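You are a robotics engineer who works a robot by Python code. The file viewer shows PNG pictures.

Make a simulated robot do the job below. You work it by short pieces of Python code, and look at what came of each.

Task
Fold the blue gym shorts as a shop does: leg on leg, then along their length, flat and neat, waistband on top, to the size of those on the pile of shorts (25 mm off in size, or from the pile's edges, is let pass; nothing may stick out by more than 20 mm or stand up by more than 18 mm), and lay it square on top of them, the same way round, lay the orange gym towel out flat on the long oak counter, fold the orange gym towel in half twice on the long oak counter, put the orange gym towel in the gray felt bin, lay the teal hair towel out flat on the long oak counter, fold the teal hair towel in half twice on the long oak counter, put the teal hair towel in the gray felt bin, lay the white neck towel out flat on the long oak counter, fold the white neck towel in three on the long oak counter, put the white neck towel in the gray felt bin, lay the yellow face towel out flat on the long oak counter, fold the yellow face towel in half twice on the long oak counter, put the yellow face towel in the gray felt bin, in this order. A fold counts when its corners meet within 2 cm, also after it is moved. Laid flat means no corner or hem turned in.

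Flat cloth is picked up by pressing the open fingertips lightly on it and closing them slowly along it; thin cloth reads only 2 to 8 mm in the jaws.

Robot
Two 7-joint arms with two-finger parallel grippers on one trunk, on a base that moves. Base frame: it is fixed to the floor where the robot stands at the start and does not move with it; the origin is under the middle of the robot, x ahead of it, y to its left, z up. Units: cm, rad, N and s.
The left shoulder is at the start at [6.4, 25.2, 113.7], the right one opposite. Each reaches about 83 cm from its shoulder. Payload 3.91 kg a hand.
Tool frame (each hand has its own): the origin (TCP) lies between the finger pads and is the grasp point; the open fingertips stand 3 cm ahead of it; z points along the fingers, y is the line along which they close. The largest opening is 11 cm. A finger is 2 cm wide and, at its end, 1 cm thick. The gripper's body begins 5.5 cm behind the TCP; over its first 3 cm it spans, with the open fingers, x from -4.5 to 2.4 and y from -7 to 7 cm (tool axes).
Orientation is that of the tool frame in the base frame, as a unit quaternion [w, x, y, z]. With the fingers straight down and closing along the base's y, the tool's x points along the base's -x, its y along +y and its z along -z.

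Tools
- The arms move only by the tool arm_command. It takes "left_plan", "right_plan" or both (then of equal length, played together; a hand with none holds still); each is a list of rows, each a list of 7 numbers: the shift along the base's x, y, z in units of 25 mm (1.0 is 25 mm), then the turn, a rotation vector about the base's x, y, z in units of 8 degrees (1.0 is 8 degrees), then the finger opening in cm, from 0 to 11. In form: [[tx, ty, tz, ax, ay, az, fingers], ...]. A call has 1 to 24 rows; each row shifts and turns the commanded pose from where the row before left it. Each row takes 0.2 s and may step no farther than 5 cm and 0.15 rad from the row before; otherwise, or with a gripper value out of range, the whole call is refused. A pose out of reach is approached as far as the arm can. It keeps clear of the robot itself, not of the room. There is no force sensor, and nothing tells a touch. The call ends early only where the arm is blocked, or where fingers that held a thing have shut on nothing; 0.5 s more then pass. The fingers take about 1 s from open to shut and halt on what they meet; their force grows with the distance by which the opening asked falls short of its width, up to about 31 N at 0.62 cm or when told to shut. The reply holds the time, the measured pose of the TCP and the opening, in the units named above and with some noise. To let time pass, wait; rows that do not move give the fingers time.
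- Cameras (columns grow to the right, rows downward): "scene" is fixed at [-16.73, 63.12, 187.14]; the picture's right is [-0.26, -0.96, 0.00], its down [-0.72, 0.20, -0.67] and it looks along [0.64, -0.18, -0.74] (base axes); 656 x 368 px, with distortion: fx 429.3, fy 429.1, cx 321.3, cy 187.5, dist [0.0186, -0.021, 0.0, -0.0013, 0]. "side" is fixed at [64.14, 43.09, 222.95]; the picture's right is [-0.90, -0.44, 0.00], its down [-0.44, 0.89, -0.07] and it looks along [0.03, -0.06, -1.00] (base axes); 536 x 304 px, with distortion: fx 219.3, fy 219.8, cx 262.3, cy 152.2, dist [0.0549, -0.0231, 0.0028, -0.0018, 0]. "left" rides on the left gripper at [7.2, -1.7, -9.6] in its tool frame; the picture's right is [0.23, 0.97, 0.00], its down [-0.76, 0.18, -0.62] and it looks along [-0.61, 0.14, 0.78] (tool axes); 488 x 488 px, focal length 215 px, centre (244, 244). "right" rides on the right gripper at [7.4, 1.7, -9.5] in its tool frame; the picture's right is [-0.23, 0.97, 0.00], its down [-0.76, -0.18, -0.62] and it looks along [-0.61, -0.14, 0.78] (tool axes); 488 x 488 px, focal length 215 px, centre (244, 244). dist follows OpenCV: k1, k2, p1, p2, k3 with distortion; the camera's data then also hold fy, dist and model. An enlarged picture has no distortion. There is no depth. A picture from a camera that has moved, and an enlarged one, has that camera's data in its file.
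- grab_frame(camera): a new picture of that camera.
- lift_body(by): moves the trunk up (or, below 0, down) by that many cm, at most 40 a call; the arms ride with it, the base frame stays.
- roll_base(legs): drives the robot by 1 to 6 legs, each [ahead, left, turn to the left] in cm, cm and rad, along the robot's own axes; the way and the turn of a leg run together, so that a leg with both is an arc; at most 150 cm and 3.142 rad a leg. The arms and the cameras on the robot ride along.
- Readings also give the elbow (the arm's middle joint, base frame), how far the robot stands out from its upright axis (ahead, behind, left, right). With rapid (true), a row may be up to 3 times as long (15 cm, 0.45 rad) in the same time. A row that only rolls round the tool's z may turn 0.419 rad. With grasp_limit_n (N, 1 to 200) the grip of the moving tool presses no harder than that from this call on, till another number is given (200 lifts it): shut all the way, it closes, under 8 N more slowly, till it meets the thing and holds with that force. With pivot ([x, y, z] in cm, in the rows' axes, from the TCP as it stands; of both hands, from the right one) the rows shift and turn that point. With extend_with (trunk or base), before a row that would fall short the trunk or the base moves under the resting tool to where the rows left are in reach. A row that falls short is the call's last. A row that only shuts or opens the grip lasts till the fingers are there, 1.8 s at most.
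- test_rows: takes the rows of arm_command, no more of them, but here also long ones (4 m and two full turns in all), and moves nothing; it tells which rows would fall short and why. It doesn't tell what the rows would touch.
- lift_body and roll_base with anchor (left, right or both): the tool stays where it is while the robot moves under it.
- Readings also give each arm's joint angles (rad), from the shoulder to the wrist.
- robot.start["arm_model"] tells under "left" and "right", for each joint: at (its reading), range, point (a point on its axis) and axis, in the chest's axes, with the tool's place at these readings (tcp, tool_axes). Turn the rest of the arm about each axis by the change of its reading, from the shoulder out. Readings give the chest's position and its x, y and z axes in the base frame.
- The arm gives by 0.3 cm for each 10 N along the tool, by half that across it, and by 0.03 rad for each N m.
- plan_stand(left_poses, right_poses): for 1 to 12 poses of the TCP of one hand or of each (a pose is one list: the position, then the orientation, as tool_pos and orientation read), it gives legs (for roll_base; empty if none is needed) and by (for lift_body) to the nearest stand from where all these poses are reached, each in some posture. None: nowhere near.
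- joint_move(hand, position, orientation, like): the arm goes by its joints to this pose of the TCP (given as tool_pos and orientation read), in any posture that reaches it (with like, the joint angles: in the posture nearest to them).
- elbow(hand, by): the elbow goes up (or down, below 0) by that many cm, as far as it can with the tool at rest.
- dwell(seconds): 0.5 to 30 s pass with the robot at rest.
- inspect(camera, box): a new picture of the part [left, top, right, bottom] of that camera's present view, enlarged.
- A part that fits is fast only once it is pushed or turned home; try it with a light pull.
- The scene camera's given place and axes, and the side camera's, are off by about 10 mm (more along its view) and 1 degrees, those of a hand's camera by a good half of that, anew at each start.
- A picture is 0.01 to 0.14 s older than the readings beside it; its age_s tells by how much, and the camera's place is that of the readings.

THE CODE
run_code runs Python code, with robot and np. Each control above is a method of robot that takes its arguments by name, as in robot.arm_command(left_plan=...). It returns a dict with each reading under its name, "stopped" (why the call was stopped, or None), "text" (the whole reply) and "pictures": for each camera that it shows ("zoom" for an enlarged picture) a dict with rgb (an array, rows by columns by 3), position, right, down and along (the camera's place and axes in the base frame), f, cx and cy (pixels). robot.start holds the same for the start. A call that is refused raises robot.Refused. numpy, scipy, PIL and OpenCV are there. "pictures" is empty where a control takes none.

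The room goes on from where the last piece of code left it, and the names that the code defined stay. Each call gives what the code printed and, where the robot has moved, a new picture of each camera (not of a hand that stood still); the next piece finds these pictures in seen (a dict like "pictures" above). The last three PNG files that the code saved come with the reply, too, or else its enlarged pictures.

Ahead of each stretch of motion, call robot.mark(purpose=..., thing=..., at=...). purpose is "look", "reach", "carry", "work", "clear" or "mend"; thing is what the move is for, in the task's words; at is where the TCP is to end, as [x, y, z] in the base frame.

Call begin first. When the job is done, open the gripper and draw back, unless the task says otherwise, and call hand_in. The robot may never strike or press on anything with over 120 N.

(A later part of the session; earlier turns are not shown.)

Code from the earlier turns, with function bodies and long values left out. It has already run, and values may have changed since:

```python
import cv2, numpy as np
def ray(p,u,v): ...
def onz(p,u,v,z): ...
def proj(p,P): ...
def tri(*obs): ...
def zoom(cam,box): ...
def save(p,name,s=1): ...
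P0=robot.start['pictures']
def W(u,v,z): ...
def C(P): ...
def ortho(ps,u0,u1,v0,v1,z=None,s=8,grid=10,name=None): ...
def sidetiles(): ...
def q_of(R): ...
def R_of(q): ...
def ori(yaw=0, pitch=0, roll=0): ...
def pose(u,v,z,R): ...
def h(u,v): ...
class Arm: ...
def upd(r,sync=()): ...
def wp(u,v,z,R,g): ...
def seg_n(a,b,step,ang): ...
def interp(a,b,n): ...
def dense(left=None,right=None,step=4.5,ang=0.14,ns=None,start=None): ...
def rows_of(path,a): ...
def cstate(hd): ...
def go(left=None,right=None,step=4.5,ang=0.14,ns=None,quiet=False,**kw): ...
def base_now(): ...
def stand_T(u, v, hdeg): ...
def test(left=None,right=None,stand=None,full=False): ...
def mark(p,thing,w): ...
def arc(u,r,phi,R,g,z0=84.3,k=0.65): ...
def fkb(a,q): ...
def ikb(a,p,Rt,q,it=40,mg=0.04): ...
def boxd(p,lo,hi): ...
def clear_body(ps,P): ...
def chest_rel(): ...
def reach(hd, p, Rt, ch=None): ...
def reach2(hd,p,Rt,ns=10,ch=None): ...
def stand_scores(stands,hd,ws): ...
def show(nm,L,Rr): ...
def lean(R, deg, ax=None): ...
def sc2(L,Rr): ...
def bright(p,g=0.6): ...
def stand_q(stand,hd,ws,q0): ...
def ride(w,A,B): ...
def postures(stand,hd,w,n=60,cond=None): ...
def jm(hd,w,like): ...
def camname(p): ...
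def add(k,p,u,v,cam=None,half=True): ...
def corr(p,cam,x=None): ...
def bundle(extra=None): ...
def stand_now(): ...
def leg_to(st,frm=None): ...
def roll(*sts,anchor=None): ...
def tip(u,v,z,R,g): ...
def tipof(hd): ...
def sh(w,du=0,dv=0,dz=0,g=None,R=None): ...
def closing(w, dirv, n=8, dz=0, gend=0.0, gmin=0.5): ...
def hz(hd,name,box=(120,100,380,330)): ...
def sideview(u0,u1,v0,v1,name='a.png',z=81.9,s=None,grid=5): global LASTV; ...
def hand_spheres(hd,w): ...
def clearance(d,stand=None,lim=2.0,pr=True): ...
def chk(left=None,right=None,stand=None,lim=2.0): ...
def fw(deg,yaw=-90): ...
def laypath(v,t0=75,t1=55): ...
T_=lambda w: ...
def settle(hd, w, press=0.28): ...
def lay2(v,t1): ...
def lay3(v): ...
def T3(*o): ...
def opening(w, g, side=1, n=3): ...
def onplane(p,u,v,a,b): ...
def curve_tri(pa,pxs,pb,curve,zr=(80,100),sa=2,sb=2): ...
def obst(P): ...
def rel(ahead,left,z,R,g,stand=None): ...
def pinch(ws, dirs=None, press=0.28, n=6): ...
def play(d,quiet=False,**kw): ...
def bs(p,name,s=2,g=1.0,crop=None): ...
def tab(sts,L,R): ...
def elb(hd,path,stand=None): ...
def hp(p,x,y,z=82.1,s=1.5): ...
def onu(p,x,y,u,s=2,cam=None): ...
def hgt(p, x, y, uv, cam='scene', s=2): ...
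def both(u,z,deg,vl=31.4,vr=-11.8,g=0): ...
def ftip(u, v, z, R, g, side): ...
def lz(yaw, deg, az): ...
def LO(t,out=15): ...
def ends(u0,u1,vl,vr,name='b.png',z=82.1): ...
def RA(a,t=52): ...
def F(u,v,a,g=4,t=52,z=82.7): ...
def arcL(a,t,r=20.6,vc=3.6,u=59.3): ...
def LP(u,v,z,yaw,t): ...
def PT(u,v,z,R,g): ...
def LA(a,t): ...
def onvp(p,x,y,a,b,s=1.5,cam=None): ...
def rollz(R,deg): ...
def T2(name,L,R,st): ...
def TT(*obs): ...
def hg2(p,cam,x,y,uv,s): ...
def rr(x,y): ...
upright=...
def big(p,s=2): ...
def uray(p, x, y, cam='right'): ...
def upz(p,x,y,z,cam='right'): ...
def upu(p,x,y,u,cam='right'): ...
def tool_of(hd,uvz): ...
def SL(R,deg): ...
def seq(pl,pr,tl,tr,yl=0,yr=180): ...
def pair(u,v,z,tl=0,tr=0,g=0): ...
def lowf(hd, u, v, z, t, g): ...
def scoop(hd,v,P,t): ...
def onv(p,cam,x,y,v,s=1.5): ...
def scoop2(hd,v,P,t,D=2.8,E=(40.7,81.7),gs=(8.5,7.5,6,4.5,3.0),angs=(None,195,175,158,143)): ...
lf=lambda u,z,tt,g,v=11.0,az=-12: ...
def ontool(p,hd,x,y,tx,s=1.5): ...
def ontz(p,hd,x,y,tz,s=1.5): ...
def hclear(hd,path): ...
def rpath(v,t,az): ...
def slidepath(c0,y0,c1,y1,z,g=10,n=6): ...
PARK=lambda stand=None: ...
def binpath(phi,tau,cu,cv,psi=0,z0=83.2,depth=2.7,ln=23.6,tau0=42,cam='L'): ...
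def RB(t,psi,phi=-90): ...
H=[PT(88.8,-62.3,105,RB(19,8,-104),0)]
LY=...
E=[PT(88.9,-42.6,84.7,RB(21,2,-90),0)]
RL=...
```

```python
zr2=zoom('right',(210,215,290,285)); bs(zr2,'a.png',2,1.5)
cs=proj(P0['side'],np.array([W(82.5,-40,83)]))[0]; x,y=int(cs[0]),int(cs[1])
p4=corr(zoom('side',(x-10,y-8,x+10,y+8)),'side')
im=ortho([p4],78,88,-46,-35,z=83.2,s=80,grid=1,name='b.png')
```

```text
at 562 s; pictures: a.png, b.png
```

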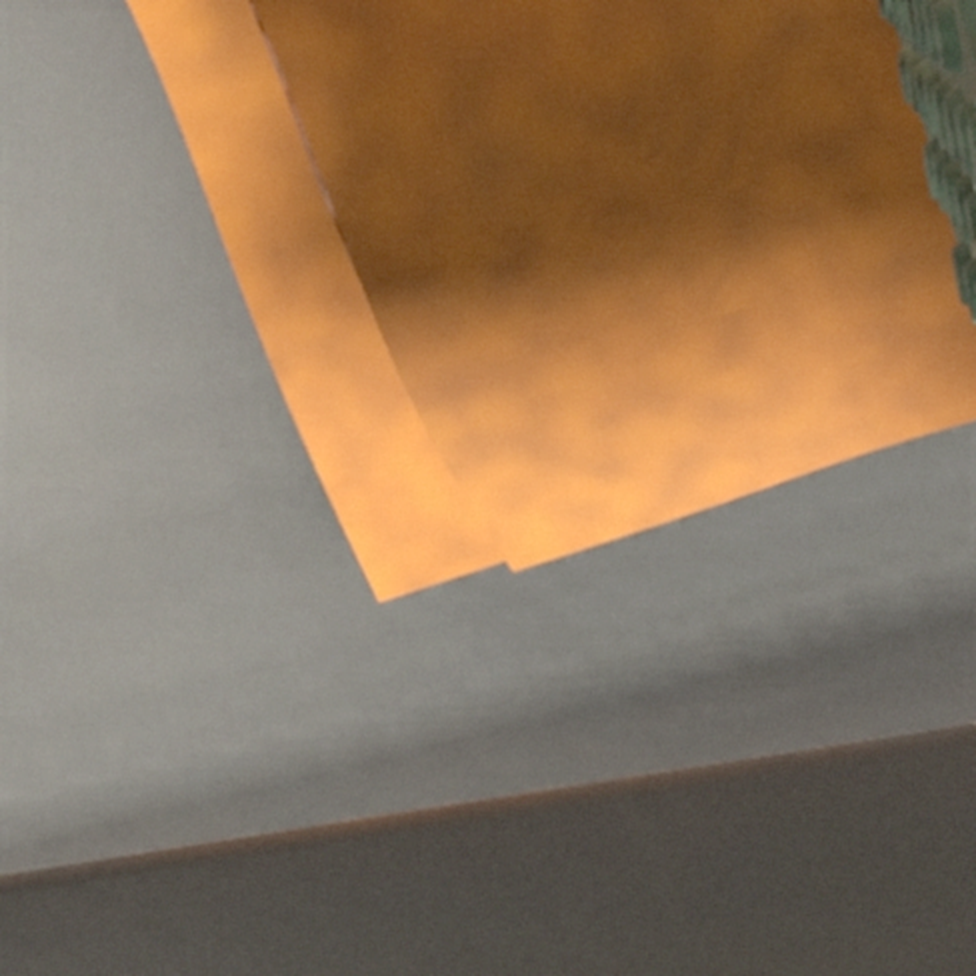

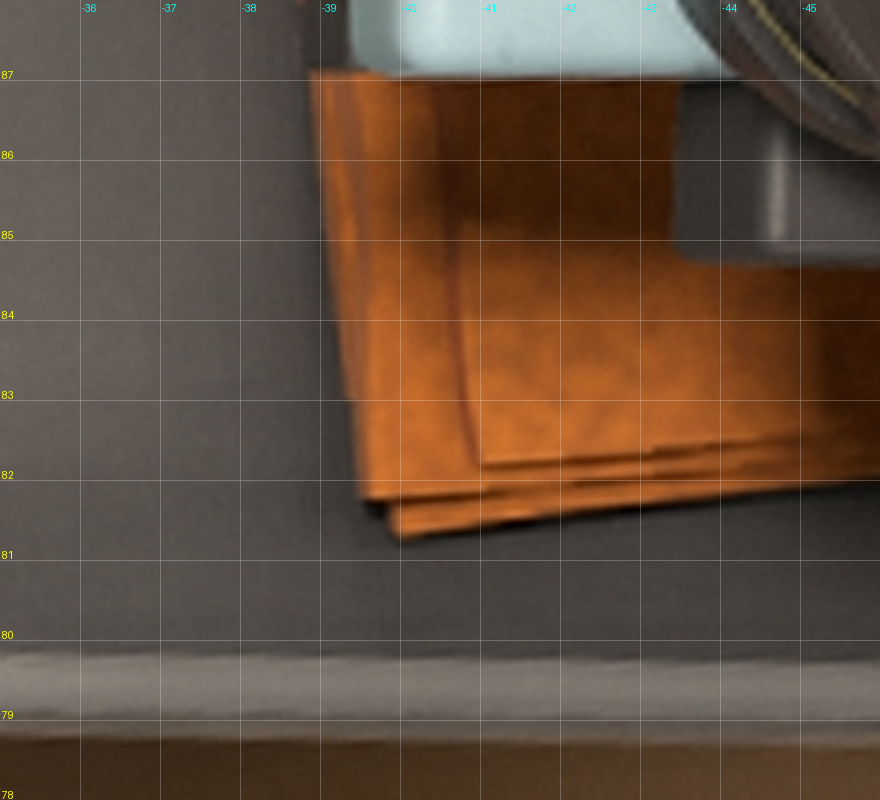

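```python
t=sideview(70,112,38,70,'a.png',z=83)
p2=zoom('scene',(115,190,235,290)); bs(p2,'b.png',2,1.5)
zl=zoom('left',(280,0,488,160)); bs(zl,'c.png',2,1.5)
```

```text
at 562 s; pictures: a.png, b.png, c.png
```

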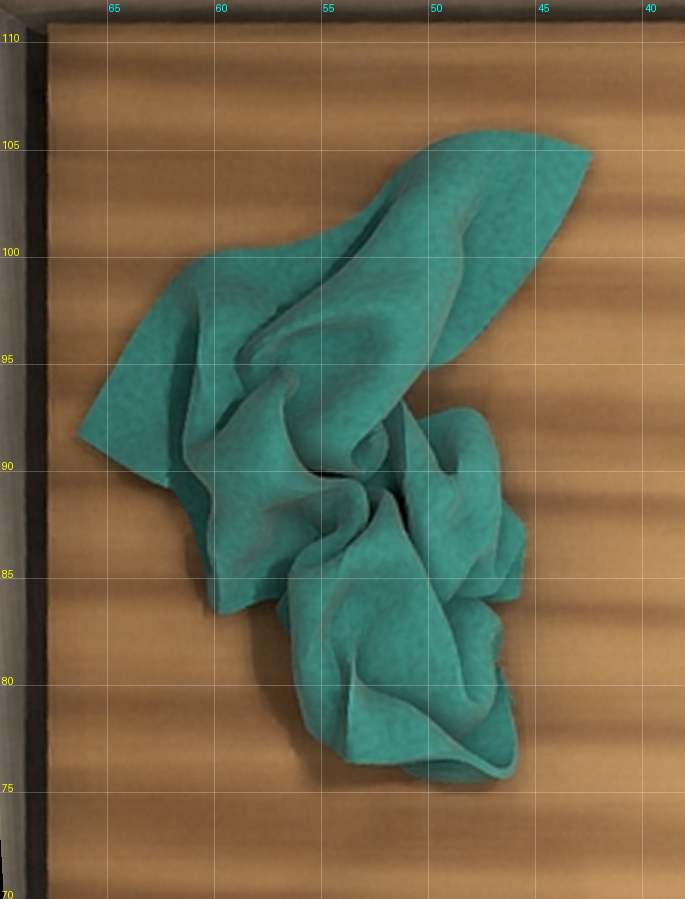

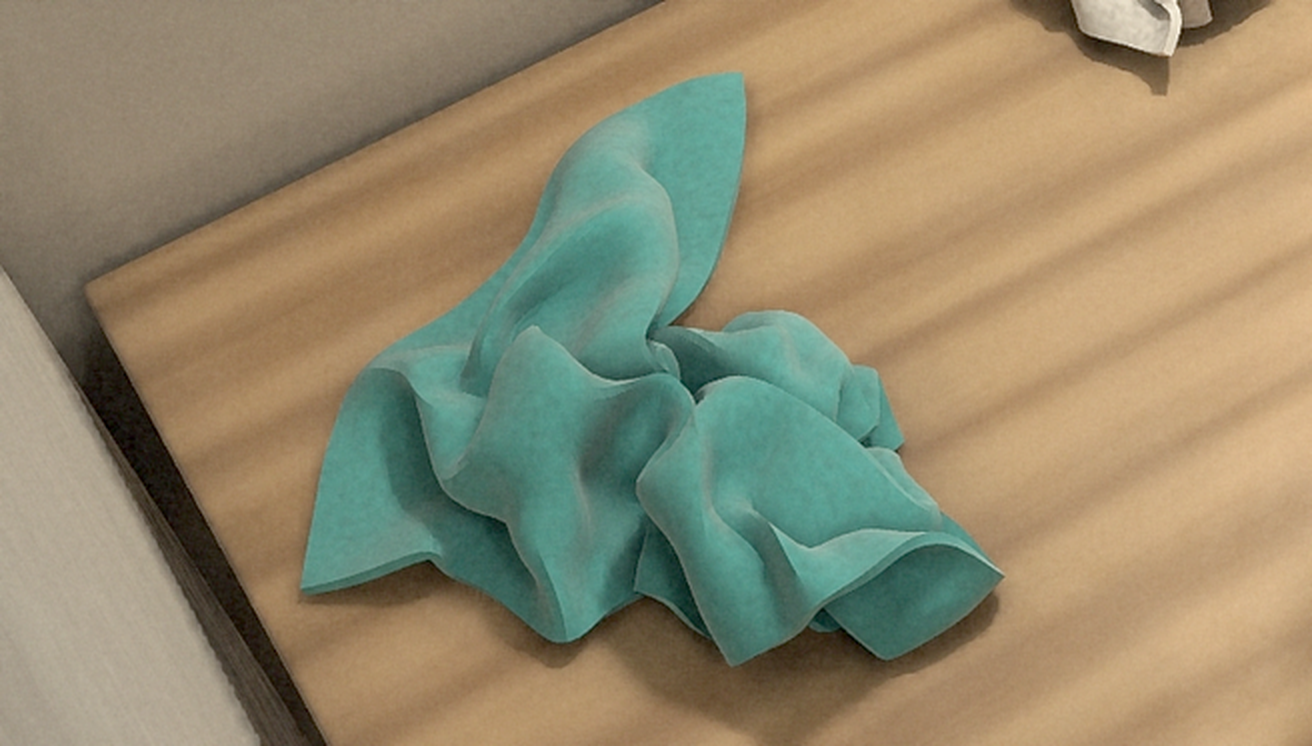

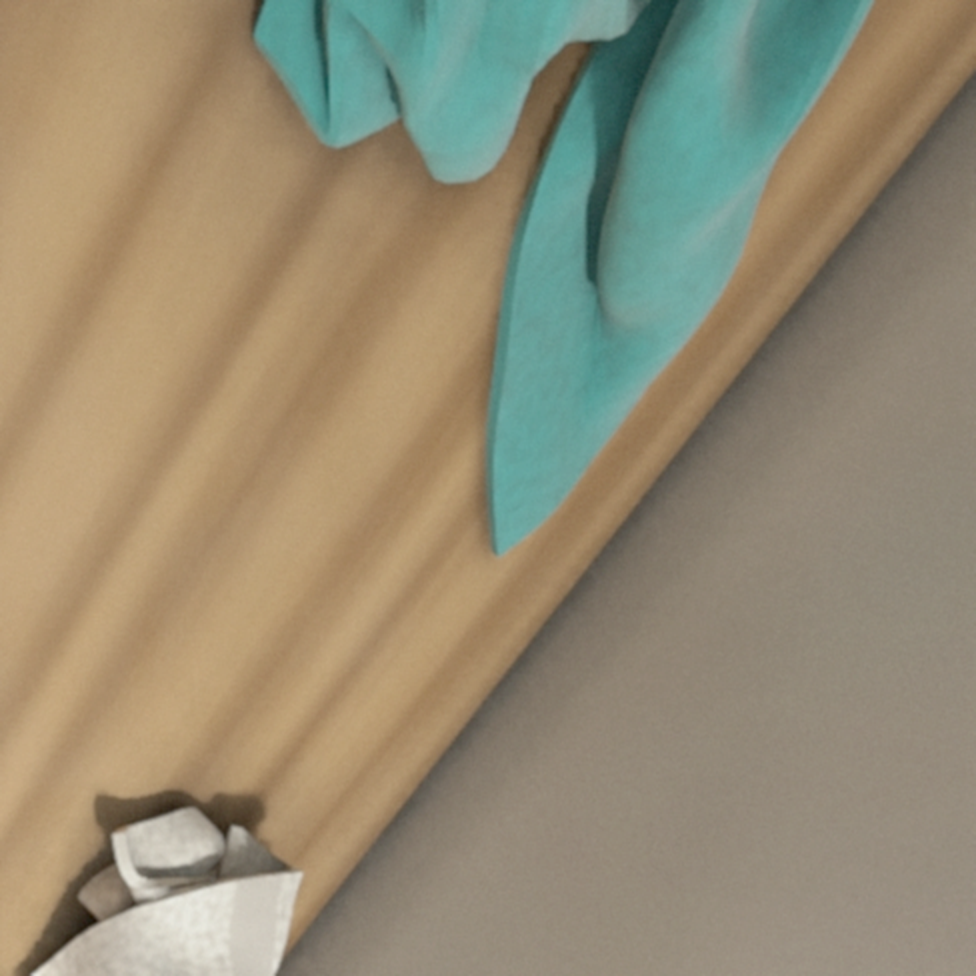

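```python
t=sideview(84,104,56,70,'a.png',z=82.1,s=45,grid=1)
print('B',hp(corr(p2,'scene'),301,590,82.1,2),'short',hp(corr(p2,'scene'),335,420,82.1,2),'long',hp(corr(p2,'scene'),430,556,83,2))
for st in [(22,18,0),(22,22,0),(24,20,0),(22,16,10),(20,22,-10),(22,14,20)]:
    out=[]
    for ln in (25,35,45):
        w=tip(93.8,63.3,81.8,lz(-120,ln,60),4.5)
        out.append((ln,round(float(stand_scores([st],'left',[w])[0]))))
    print(st,out)
```

```text
B [91.86253188 66.8949791 ] short [98.42116112 62.99010241] long [89.63628603 62.54642892]
(22, 18, 0) [(25, 12), (35, 13), (45, 13)]
(22, 22, 0) [(25, 12), (35, 13), (45, 12)]
(24, 20, 0) [(25, 14), (35, 14), (45, 14)]
(22, 16, 10) [(25, -53), (35, -51), (45, -50)]
(20, 22, -10) [(25, 16), (35, 16), (45, 16)]
(22, 14, 20) [(25, -57), (35, -55), (45, -54)]
at 562 s; pictures: a.png
```

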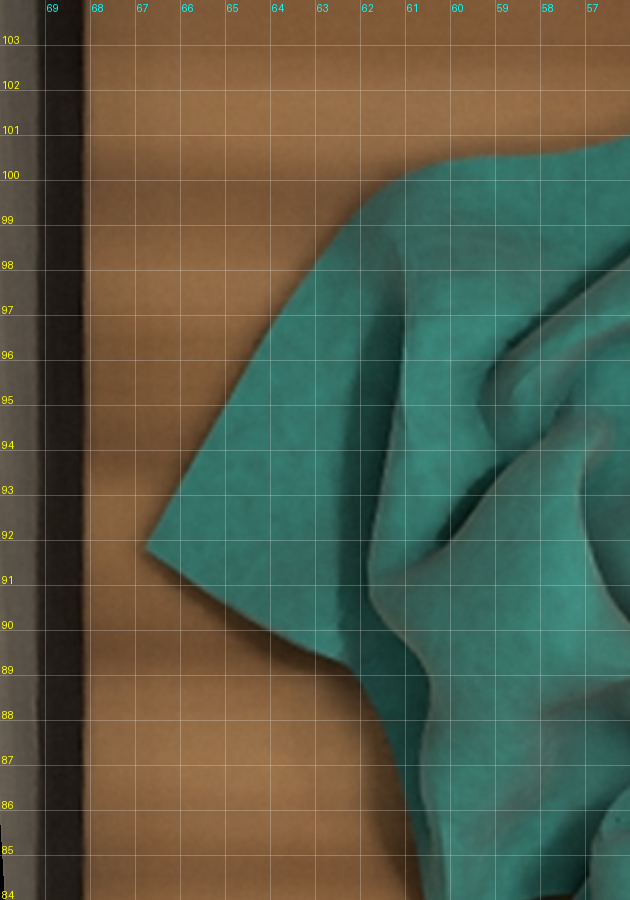

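```python
RBp=lz(-120,30,60)
wB=tip(94.0,64.5,81.8,RBp,4.0)
for st in [(22,16,0),(23,18,-4),(22,20,-8)]:
    LP_=rel(64,14,98,lz(-100,25,20),4.0,st)
    P=[LP_,PT(90,56,92,lz(-115,30,50),4),sh(wB,dz=3),wB,sh(wB,dz=8,du=-3,dv=-4,g=0),PT(78,45,112,lz(-100,35,10),0),PT(74,30,134,lz(-85,45,-25),0)]
    print(st,test(P,None,stand=st)[:200],elb('left',P,st),clearance({'left':P},st,6,pr=False))
```

```text
(22, 16, 0) every row is in reach [[60.0, 52.0, 114.0], [55.0, 62.0, 112.0], [58.0, 57.0, 109.0], [58.0, 56.0, 107.0], [56.0, 60.0, 111.0], [50.0, 67.0, 119.0], [53.0, 59.0, 129.0]] {('left', 'lwall'): (-4.7, 'elbow', 5)}
(23, 18, -4) every row is in reach [[64.0, 52.0, 114.0], [57.0, 64.0, 112.0], [59.0, 62.0, 109.0], [59.0, 61.0, 107.0], [58.0, 64.0, 111.0], [52.0, 69.0, 120.0], [55.0, 60.0, 130.0]] {('left', 'lwall'): (-6.3, 'elbow', 5)}
(22, 20, -8) every row is in reach [[65.0, 51.0, 114.0], [58.0, 66.0, 112.0], [59.0, 64.0, 109.0], [59.0, 63.0, 108.0], [58.0, 65.0, 112.0], [53.0, 69.0, 120.0], [57.0, 60.0, 130.0]] {('left', 'lwall'): (-7.0, 'elbow', 5)}
at 562 s; pictures: scene, side
```

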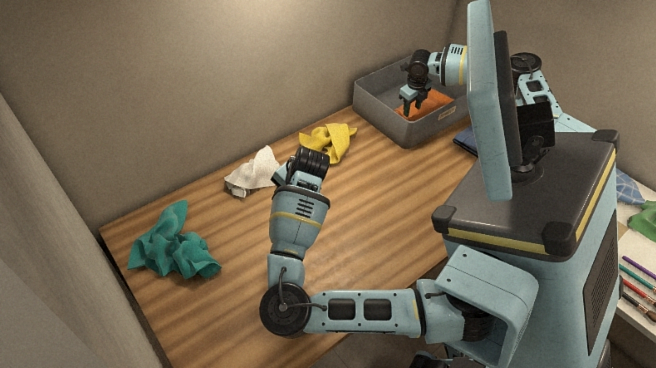

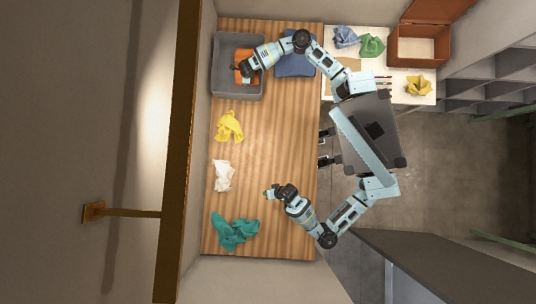

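```python
for st in [(24,9,-3),(24,12,0),(24,12,-5),(23,13,-3)]:
    LP_=rel(64,17,98,lz(-100,25,25),4.0,st)
    P=[LP_,PT(93,46,95,lz(-110,30,45),4),PT(94,60,88,lz(-118,30,58),4),sh(wB,dz=2),wB,sh(wB,dz=7,du=-0.5,dv=-3,g=0),PT(93,48,106,lz(-105,35,30),0),PT(86,32,126,lz(-90,45,0),0),PT(77,18,136,lz(-80,50,-30),0)]
    print(st,test(P,None,stand=st)[:200],elb('left',P,st),clearance({'left':P},st,8,pr=False))
```

```text
(24, 9, -3) every row is in reach [[64.0, 45.0, 114.0], [59.0, 54.0, 113.0], [58.0, 55.0, 110.0], [58.0, 55.0, 108.0], [58.0, 54.0, 107.0], [57.0, 56.0, 111.0], [56.0, 57.0, 116.0], [57.0, 54.0, 125.0], [58.0, 49.0, 129.0]] {('left', 'lwall'): (1.2, 'cam', 4), ('left', 'counter'): (6.3, 'body', 4)}
(24, 12, 0) every row is in reach [[62.0, 50.0, 114.0], [59.0, 55.0, 113.0], [58.0, 57.0, 110.0], [58.0, 56.0, 108.0], [58.0, 55.0, 107.0], [58.0, 57.0, 110.0], [57.0, 58.0, 117.0], [57.0, 55.0, 126.0], [58.0, 49.0, 130.0]] {('left', 'lwall'): (1.2, 'cam', 4), ('left', 'counter'): (6.3, 'body', 4)}
(24, 12, -5) every row is in reach [[65.0, 47.0, 114.0], [60.0, 56.0, 113.0], [58.0, 58.0, 111.0], [58.0, 58.0, 109.0], [58.0, 58.0, 108.0], [58.0, 59.0, 111.0], [58.0, 59.0, 117.0], [58.0, 55.0, 126.0], [59.0, 49.0, 130.0]] {('left', 'lwall'): (1.2, 'cam', 4), ('left', 'counter'): (6.3, 'body', 4)}
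(23, 13, -3) every row is in reach [[63.0, 49.0, 114.0], [60.0, 55.0, 113.0], [58.0, 57.0, 110.0], [58.0, 57.0, 108.0], [58.0, 57.0, 107.0], [58.0, 58.0, 111.0], [57.0, 59.0, 117.0], [57.0, 55.0, 126.0], [58.0, 49.0, 130.0]] {('left', 'lwall'): (1.2, 'cam', 4), ('left', 'counter'): (6.3, 'body', 4)}
at 562 s; pictures: scene, side
```

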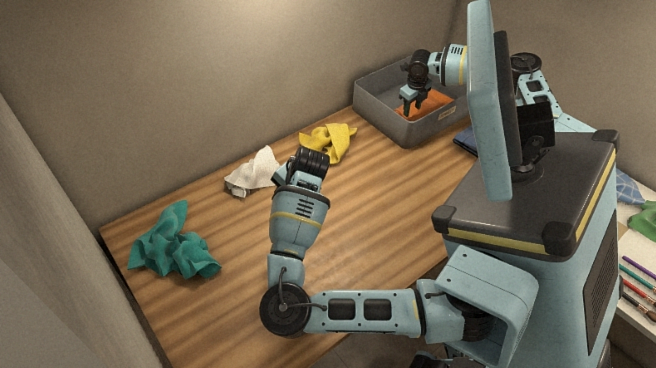

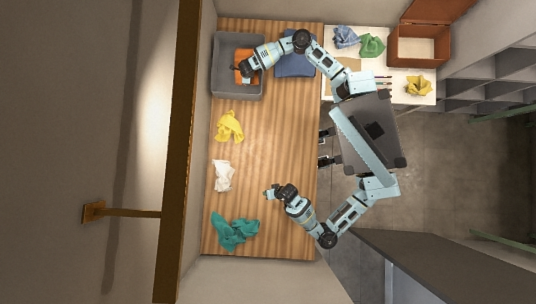

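```python
R=[PT(88.5,-42,100,RB(8,8,-100),4.8),PT(80,-22,103,lz(110,20,0),4.2),rel(47,-14,97,ori(30,40),4.2)]
RBp=lz(-120,34,60); wB=tip(94.0,64.45,81.8,RBp,4.0)
if chk(None,R):
    mark('clear','orange gym towel',R[-1]); go(None,R,step=[3,4.5,4.5])
    mark('reach','teal hair towel',wB)
    roll((24,9,-3))
    L=[PT(92,44,96,lz(-108,30,42),4),PT(94,60,89,lz(-118,33,58),4),sh(wB,dz=1.6)]
    if chk(L,None):
        go(L,None,step=[4.5,3.5,1.8])
        zl=hz('left','a.png',(120,90,380,300))
        print(tipof('left'))
```

```text
t 567.3 right uvz [69.65 -9.55 99.84] g 4.22 err [ 0.15 -0.15 -0.  ] elbow [ 61. -49. 116.]
t 569.4 None stand (np.float64(24.46), np.float64(9.54), np.float64(-3.49)) chest [ 28.7   9.1 114.3]
left uvz [ 80.99  25.83 102.72] g 4.03 err [0. 0. 0.] elbow [ 60.  52. 110.]
right uvz [68.39 -8.58 99.83] g 4.22 err [0. 0. 0.] elbow [ 48. -43. 116.]
t 572.7 left uvz [93.07 63.06 86.31] g 4.03 err [-0.09  0.06 -0.05] elbow [ 57.  55. 107.]
[93.9  64.52 83.35]
at 573 s; pictures: scene, right, left, side, a.png
```

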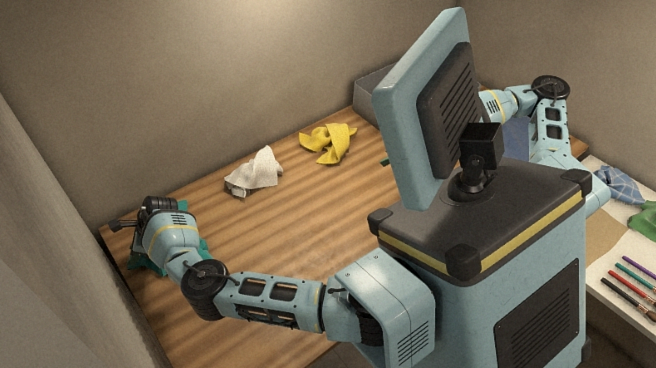

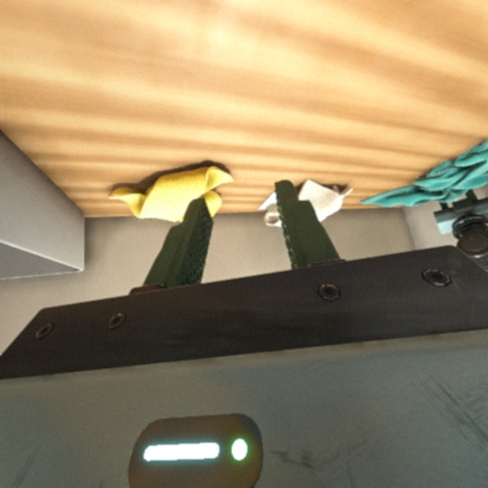

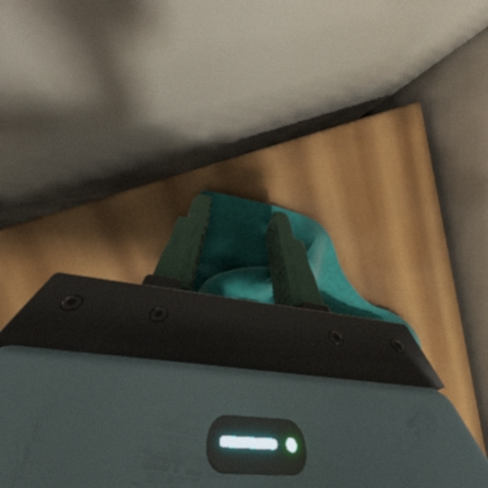

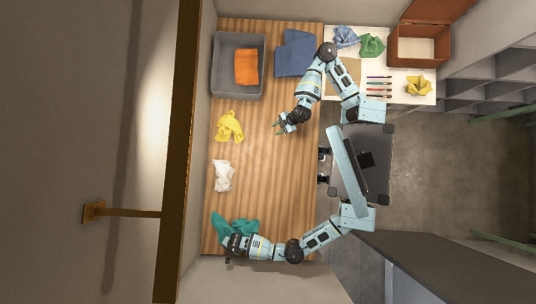

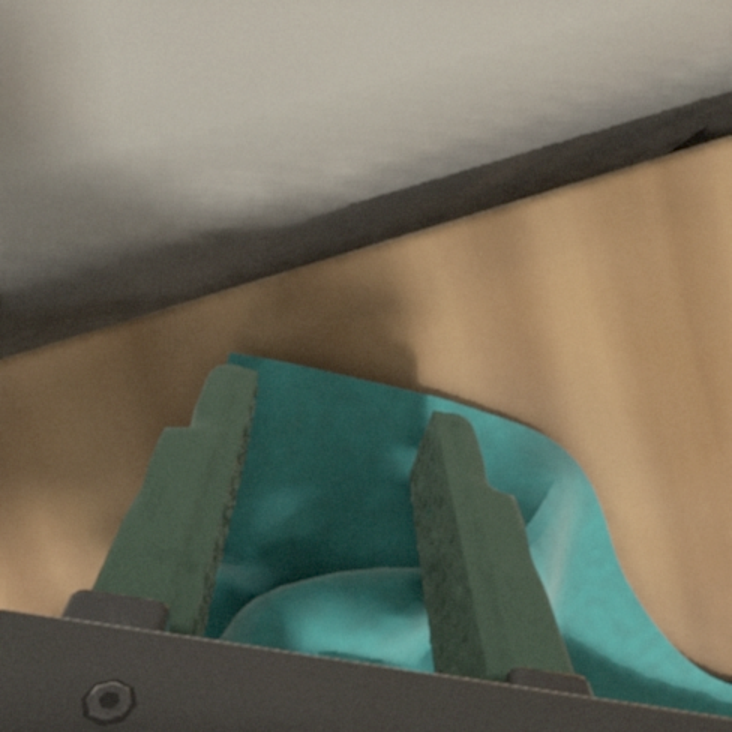

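```python
cl=corr(zl,'left'); e1=np.array([np.cos(np.radians(-30)),np.sin(np.radians(-30))]); e2=np.array([np.cos(np.radians(-120)),np.sin(np.radians(-120))])
Bc=hp(cl,230,353,82.0); print('B',Bc,'hem',hp(cl,480,407,82.0))
for xy,z in[((257,373),84.3),((433,412),84.3),((410,482),83.35)]:
    q=hp(cl,*xy,z); print(q,(q-Bc)@e1,(q-Bc)@e2)
t=sideview(78,112,-68,-28,'c.png',z=83.5)
```

```text
B [91.8213623  67.13919356] hem [97.89525233 63.63658905]
[92.29467633 66.15440294] 0.9022972740010359 0.616196677806817
[95.955432   64.00186402] 5.1488741489093455 0.6499722320688808
[95.08341408 62.46801955] 5.160606707330471 2.4143294622171263
at 573 s; pictures: c.png
```

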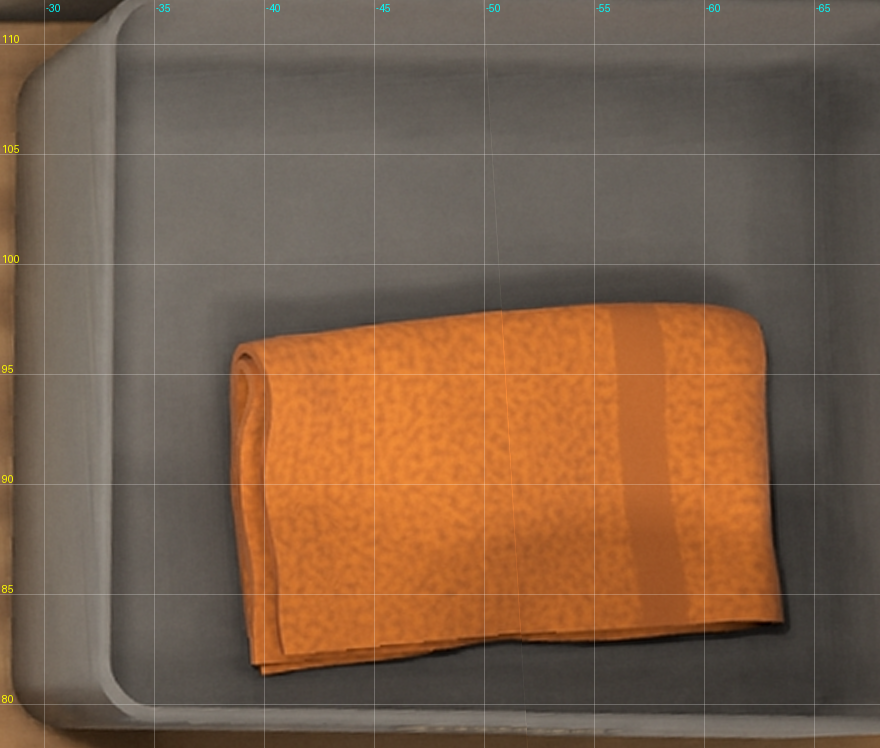

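```python
wB=tip(94.45,64.55,81.7,RBp,4.0)
mark('reach','teal hair towel',wB)
go([sh(wB,dz=0.6),wB],None,step=1)
print(tipof('left'))
pinch({'left':wB},n=4)
zl=hz('left','a.png',(150,120,350,300))
```

```text
t 573.5 left uvz [93.54 63.15 84.96] g 4.03 err [-0.07  0.05  0.3 ] elbow [ 58.  54. 106.]
[94.38 64.61 82.  ]
t 575.7 left uvz [93.63 63.08 84.96] g 0.50 err [ 0.02 -0.02  0.28] elbow [ 58.  54. 107.] tip [94.48 64.53 82.  ]
at 576 s; pictures: scene, left, side, a.png
```

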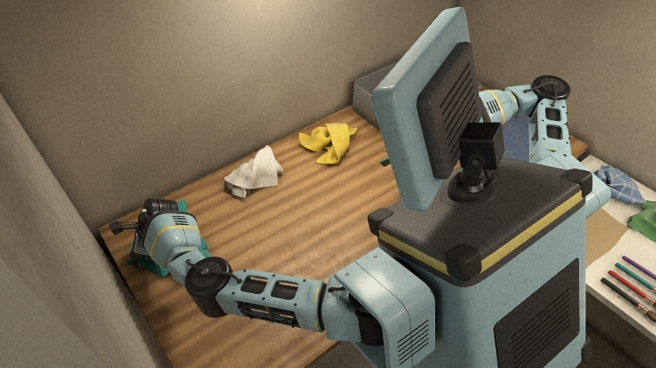

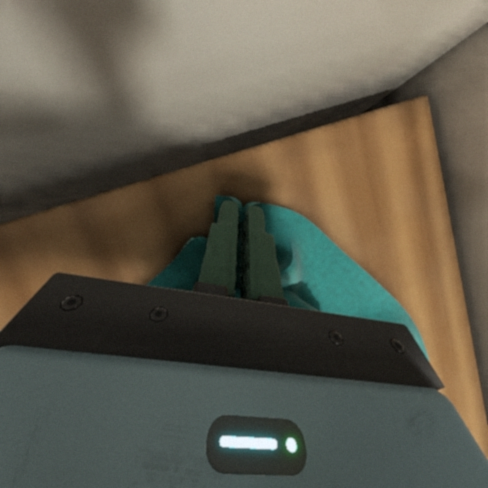

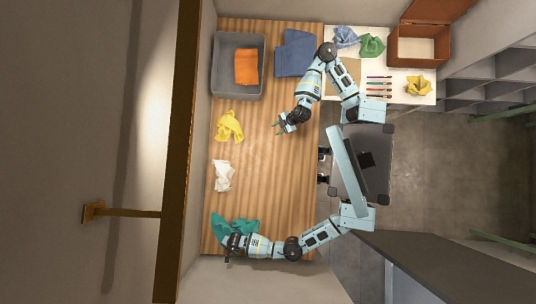

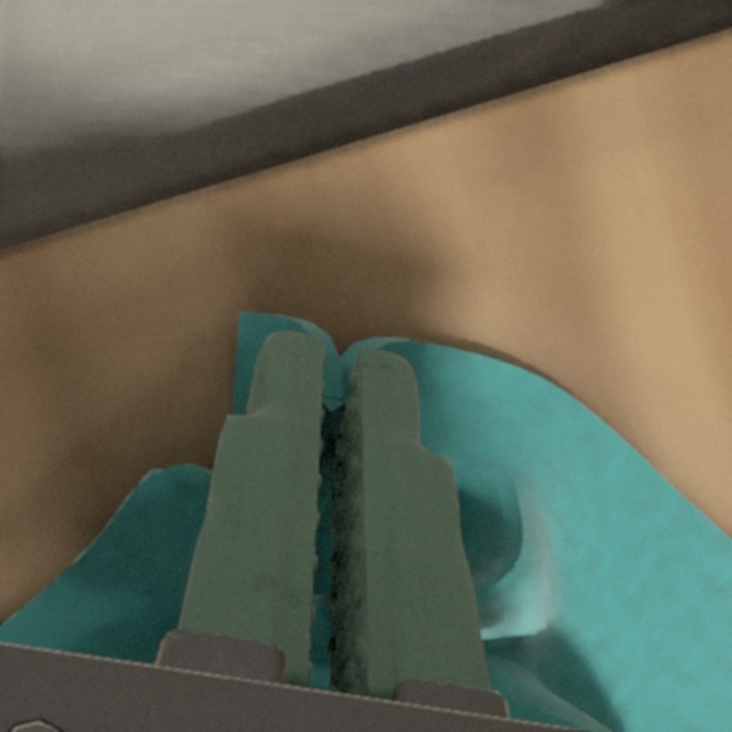

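```python
L=[sh(wB,dz=7,du=-0.5,dv=-3,g=0),PT(92,49,106,lz(-105,35,30),0),PT(86,36,126,lz(-90,45,0),0),PT(78,16,138,lz(-80,50,-30),0)]
if chk(L,None):
    mark('carry','teal hair towel',L[-1])
    go(L,None,step=[3,4,4.5,4])
    p2=zoom('scene',(150,0,400,260)); bs(p2,'b.png',2,1.3)
    zr=hz('right','a.png',(200,60,488,300))
    t=sideview(55,100,0,50,'c.png',z=83)
```

```text
t 580.4 left uvz [ 75.92  17.11 139.97] g 0.41 err [-0.09 -0.04  0.04] elbow [ 59.  45. 129.]
at 582 s; pictures: scene, left, side, b.png, a.png, c.png
```

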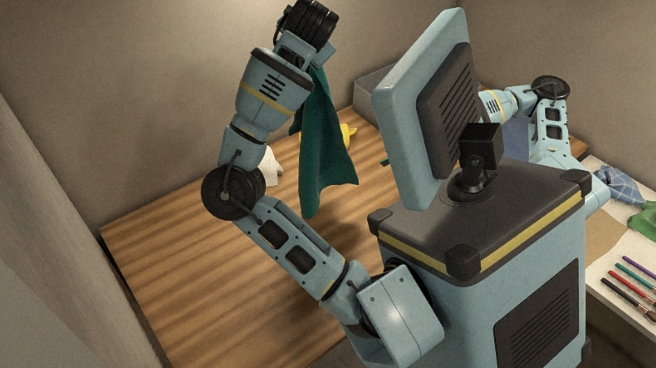

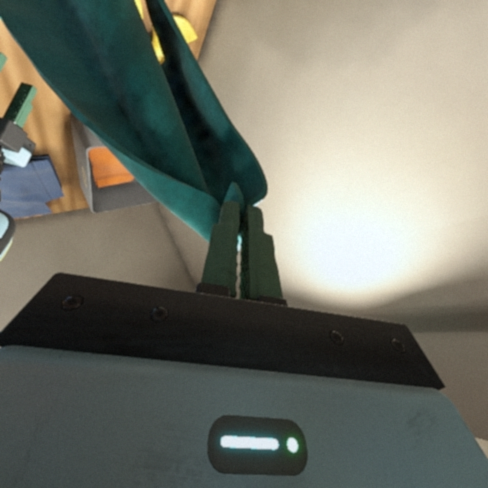

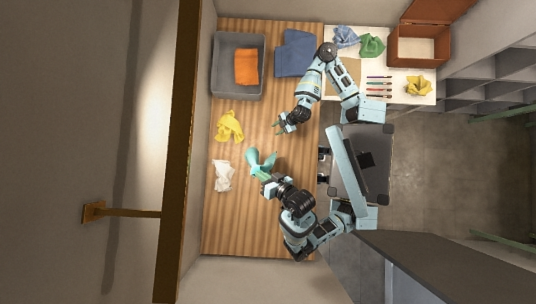

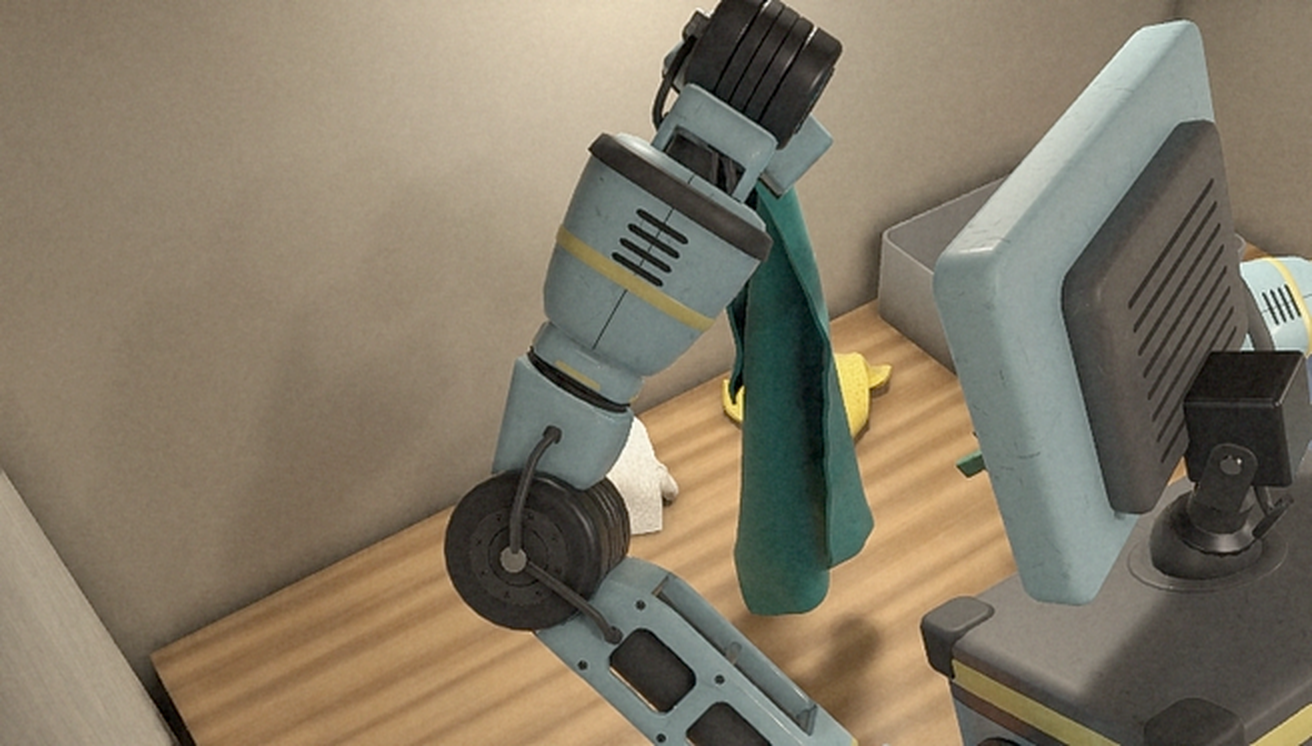

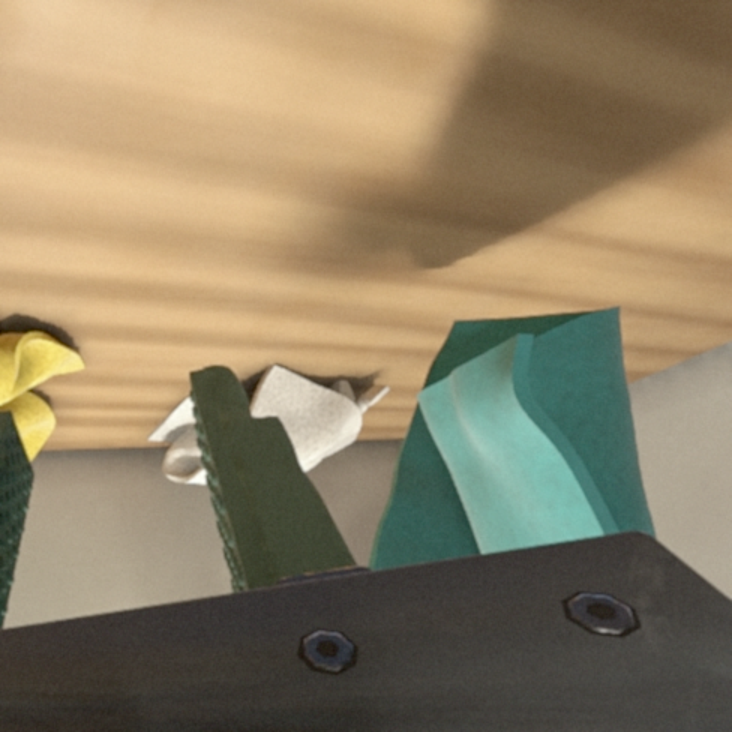

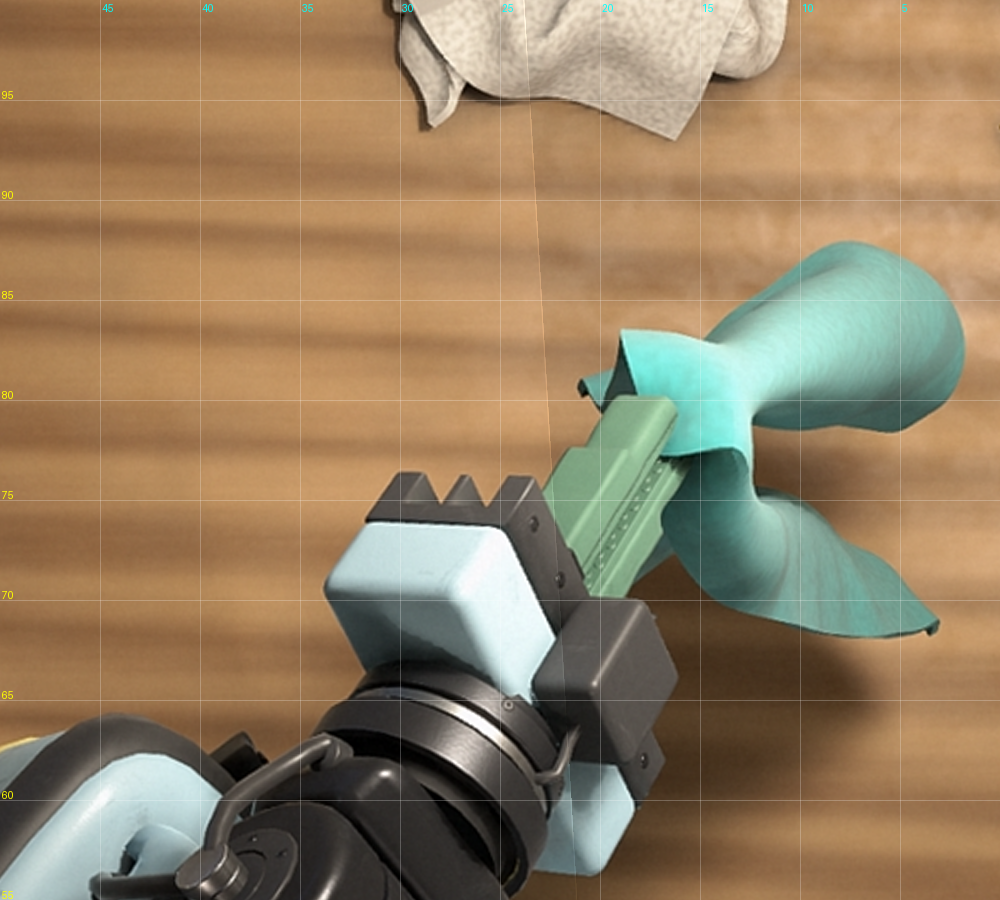

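```python
r=robot.dwell(seconds=2); upd(r)
p2=zoom('scene',(270,130,380,240)); bs(p2,'b.png',2,1.6)
zr=upright('right',(280,130,488,290),'a.png')
t=sideview(60,95,-2,30,'c.png',z=90)
```

```text
at 587 s; pictures: scene, side, b.png, a.png, c.png
```

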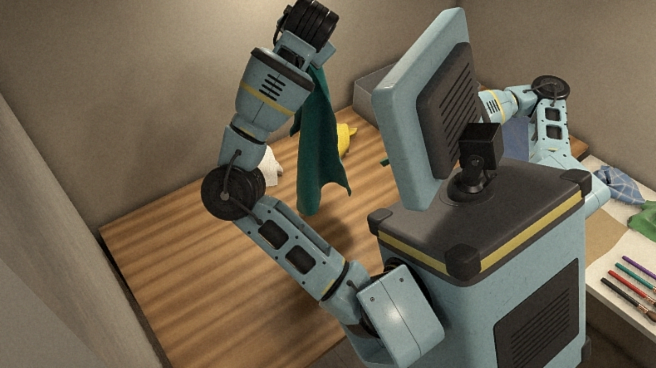

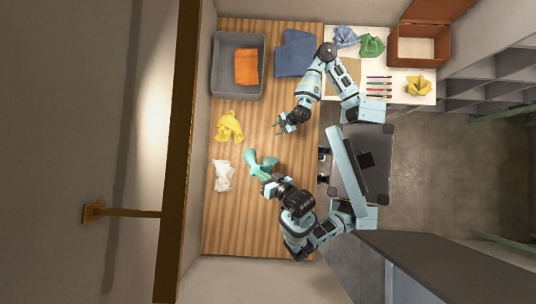

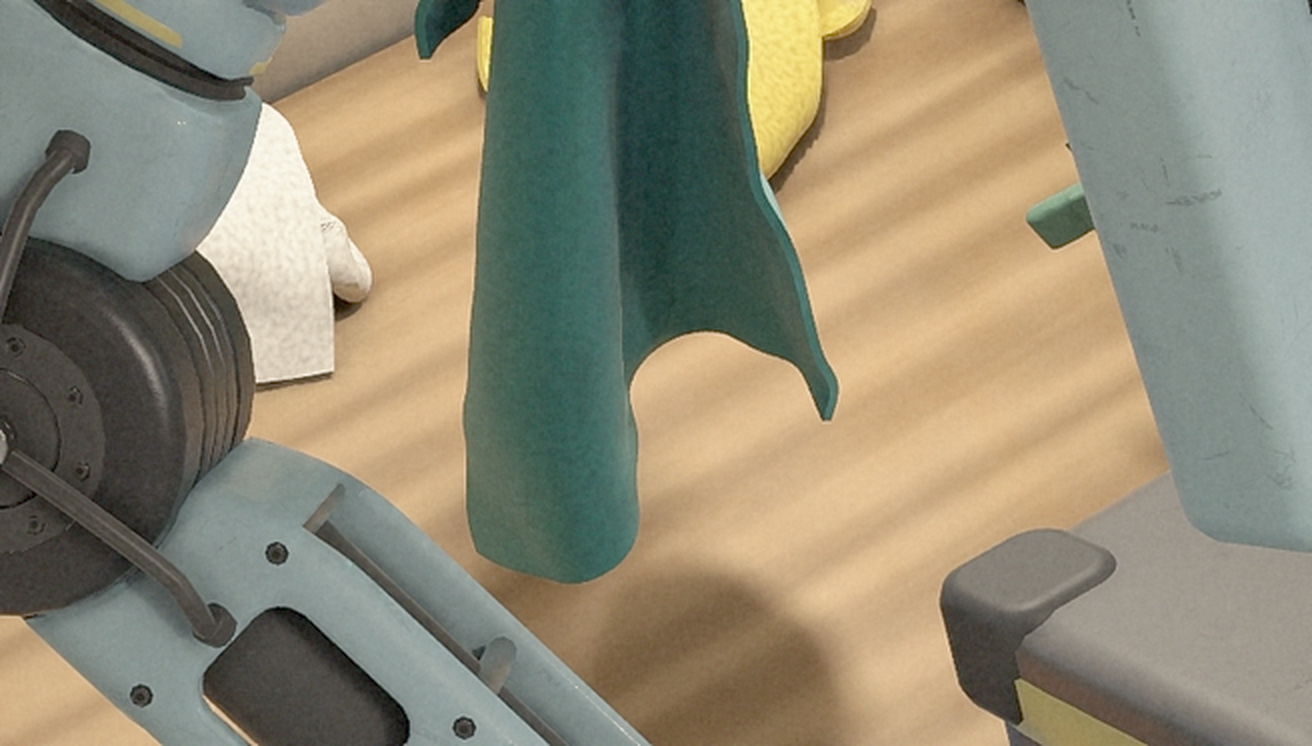

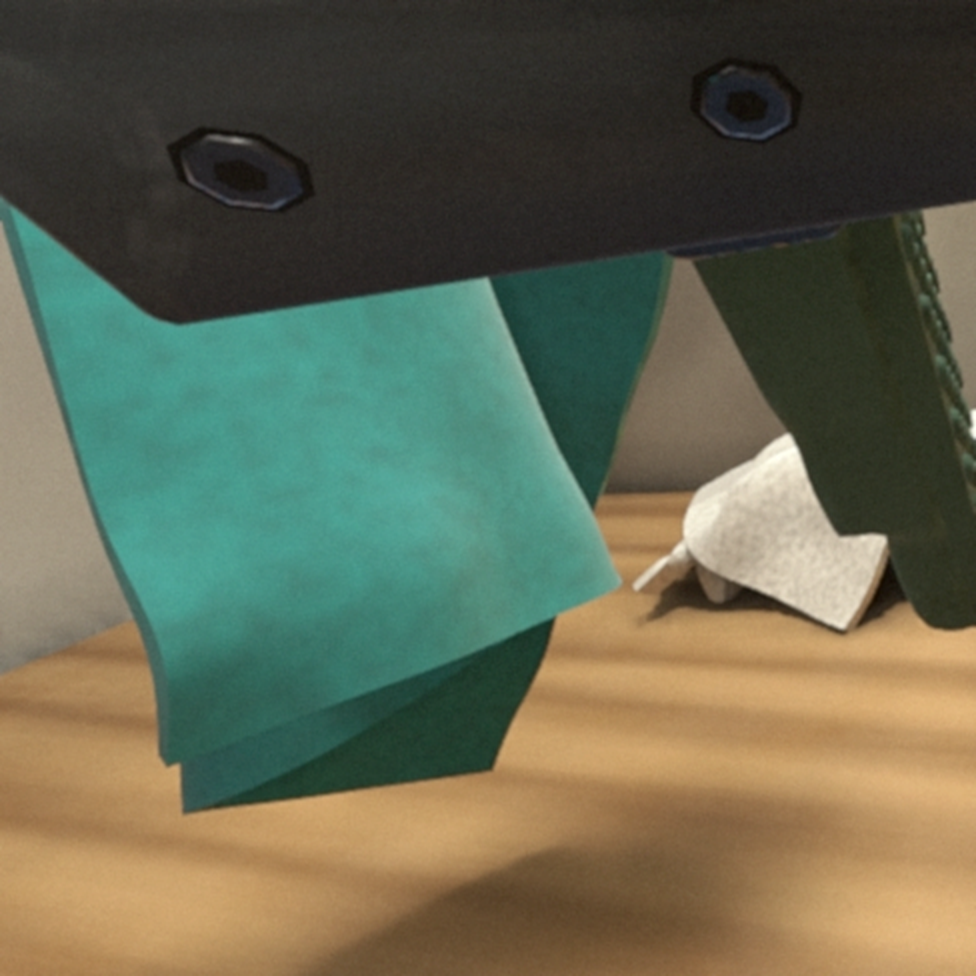

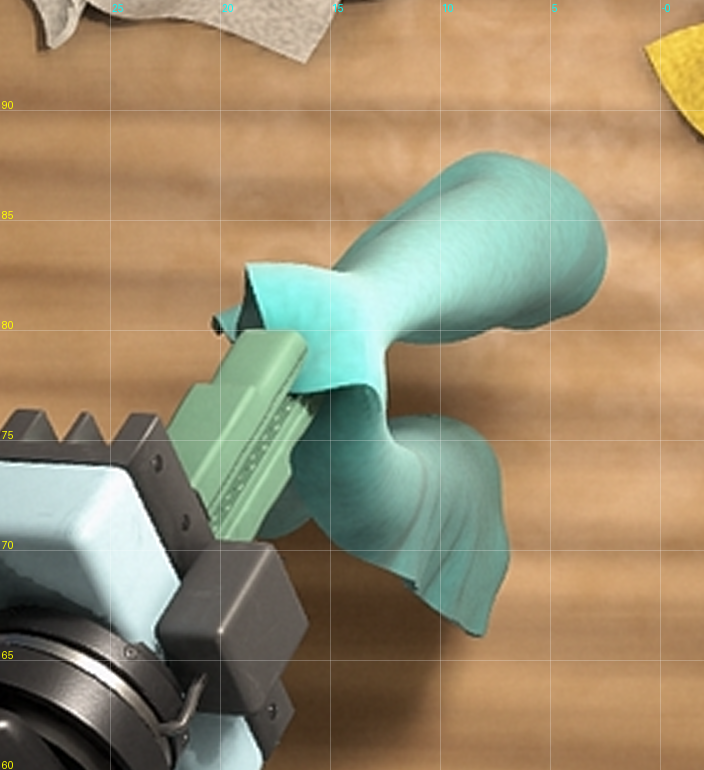

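```python
def up2(x,y): return (975-x,975-y)
print('D',TT((p2,'scene',827,418,2),(zr,'right',*up2(172,763),2)), hg2(p2,'scene',827,418,(66.2,8.2),2))
print('tail?',TT((p2,'scene',478,552,2),(zr,'right',*up2(493,768),2)),TT((p2,'scene',590,582,2),(zr,'right',*up2(185,812),2)))
print('A',hg2(p2,'scene',425,55,(80.3,20.2),2))
print('fold',TT((p2,'scene',700,332,2),(zr,'right',*up2(620,583),2)))
```

```text
D (array([66.9,  7.8, 95.2]), 0.61) (array([66.7,  8.5, 96.7]), 0.07)
tail? (array([77.7, 18.6, 85.1]), 0.22) (array([70.4, 17.9, 89.6]), 0.14)
A (array([ 79.4,  19. , 113.2]), 0.5)
fold (array([75.4,  7.9, 93.5]), 0.41)
at 587 s; pictures: none, as the robot has not moved
```

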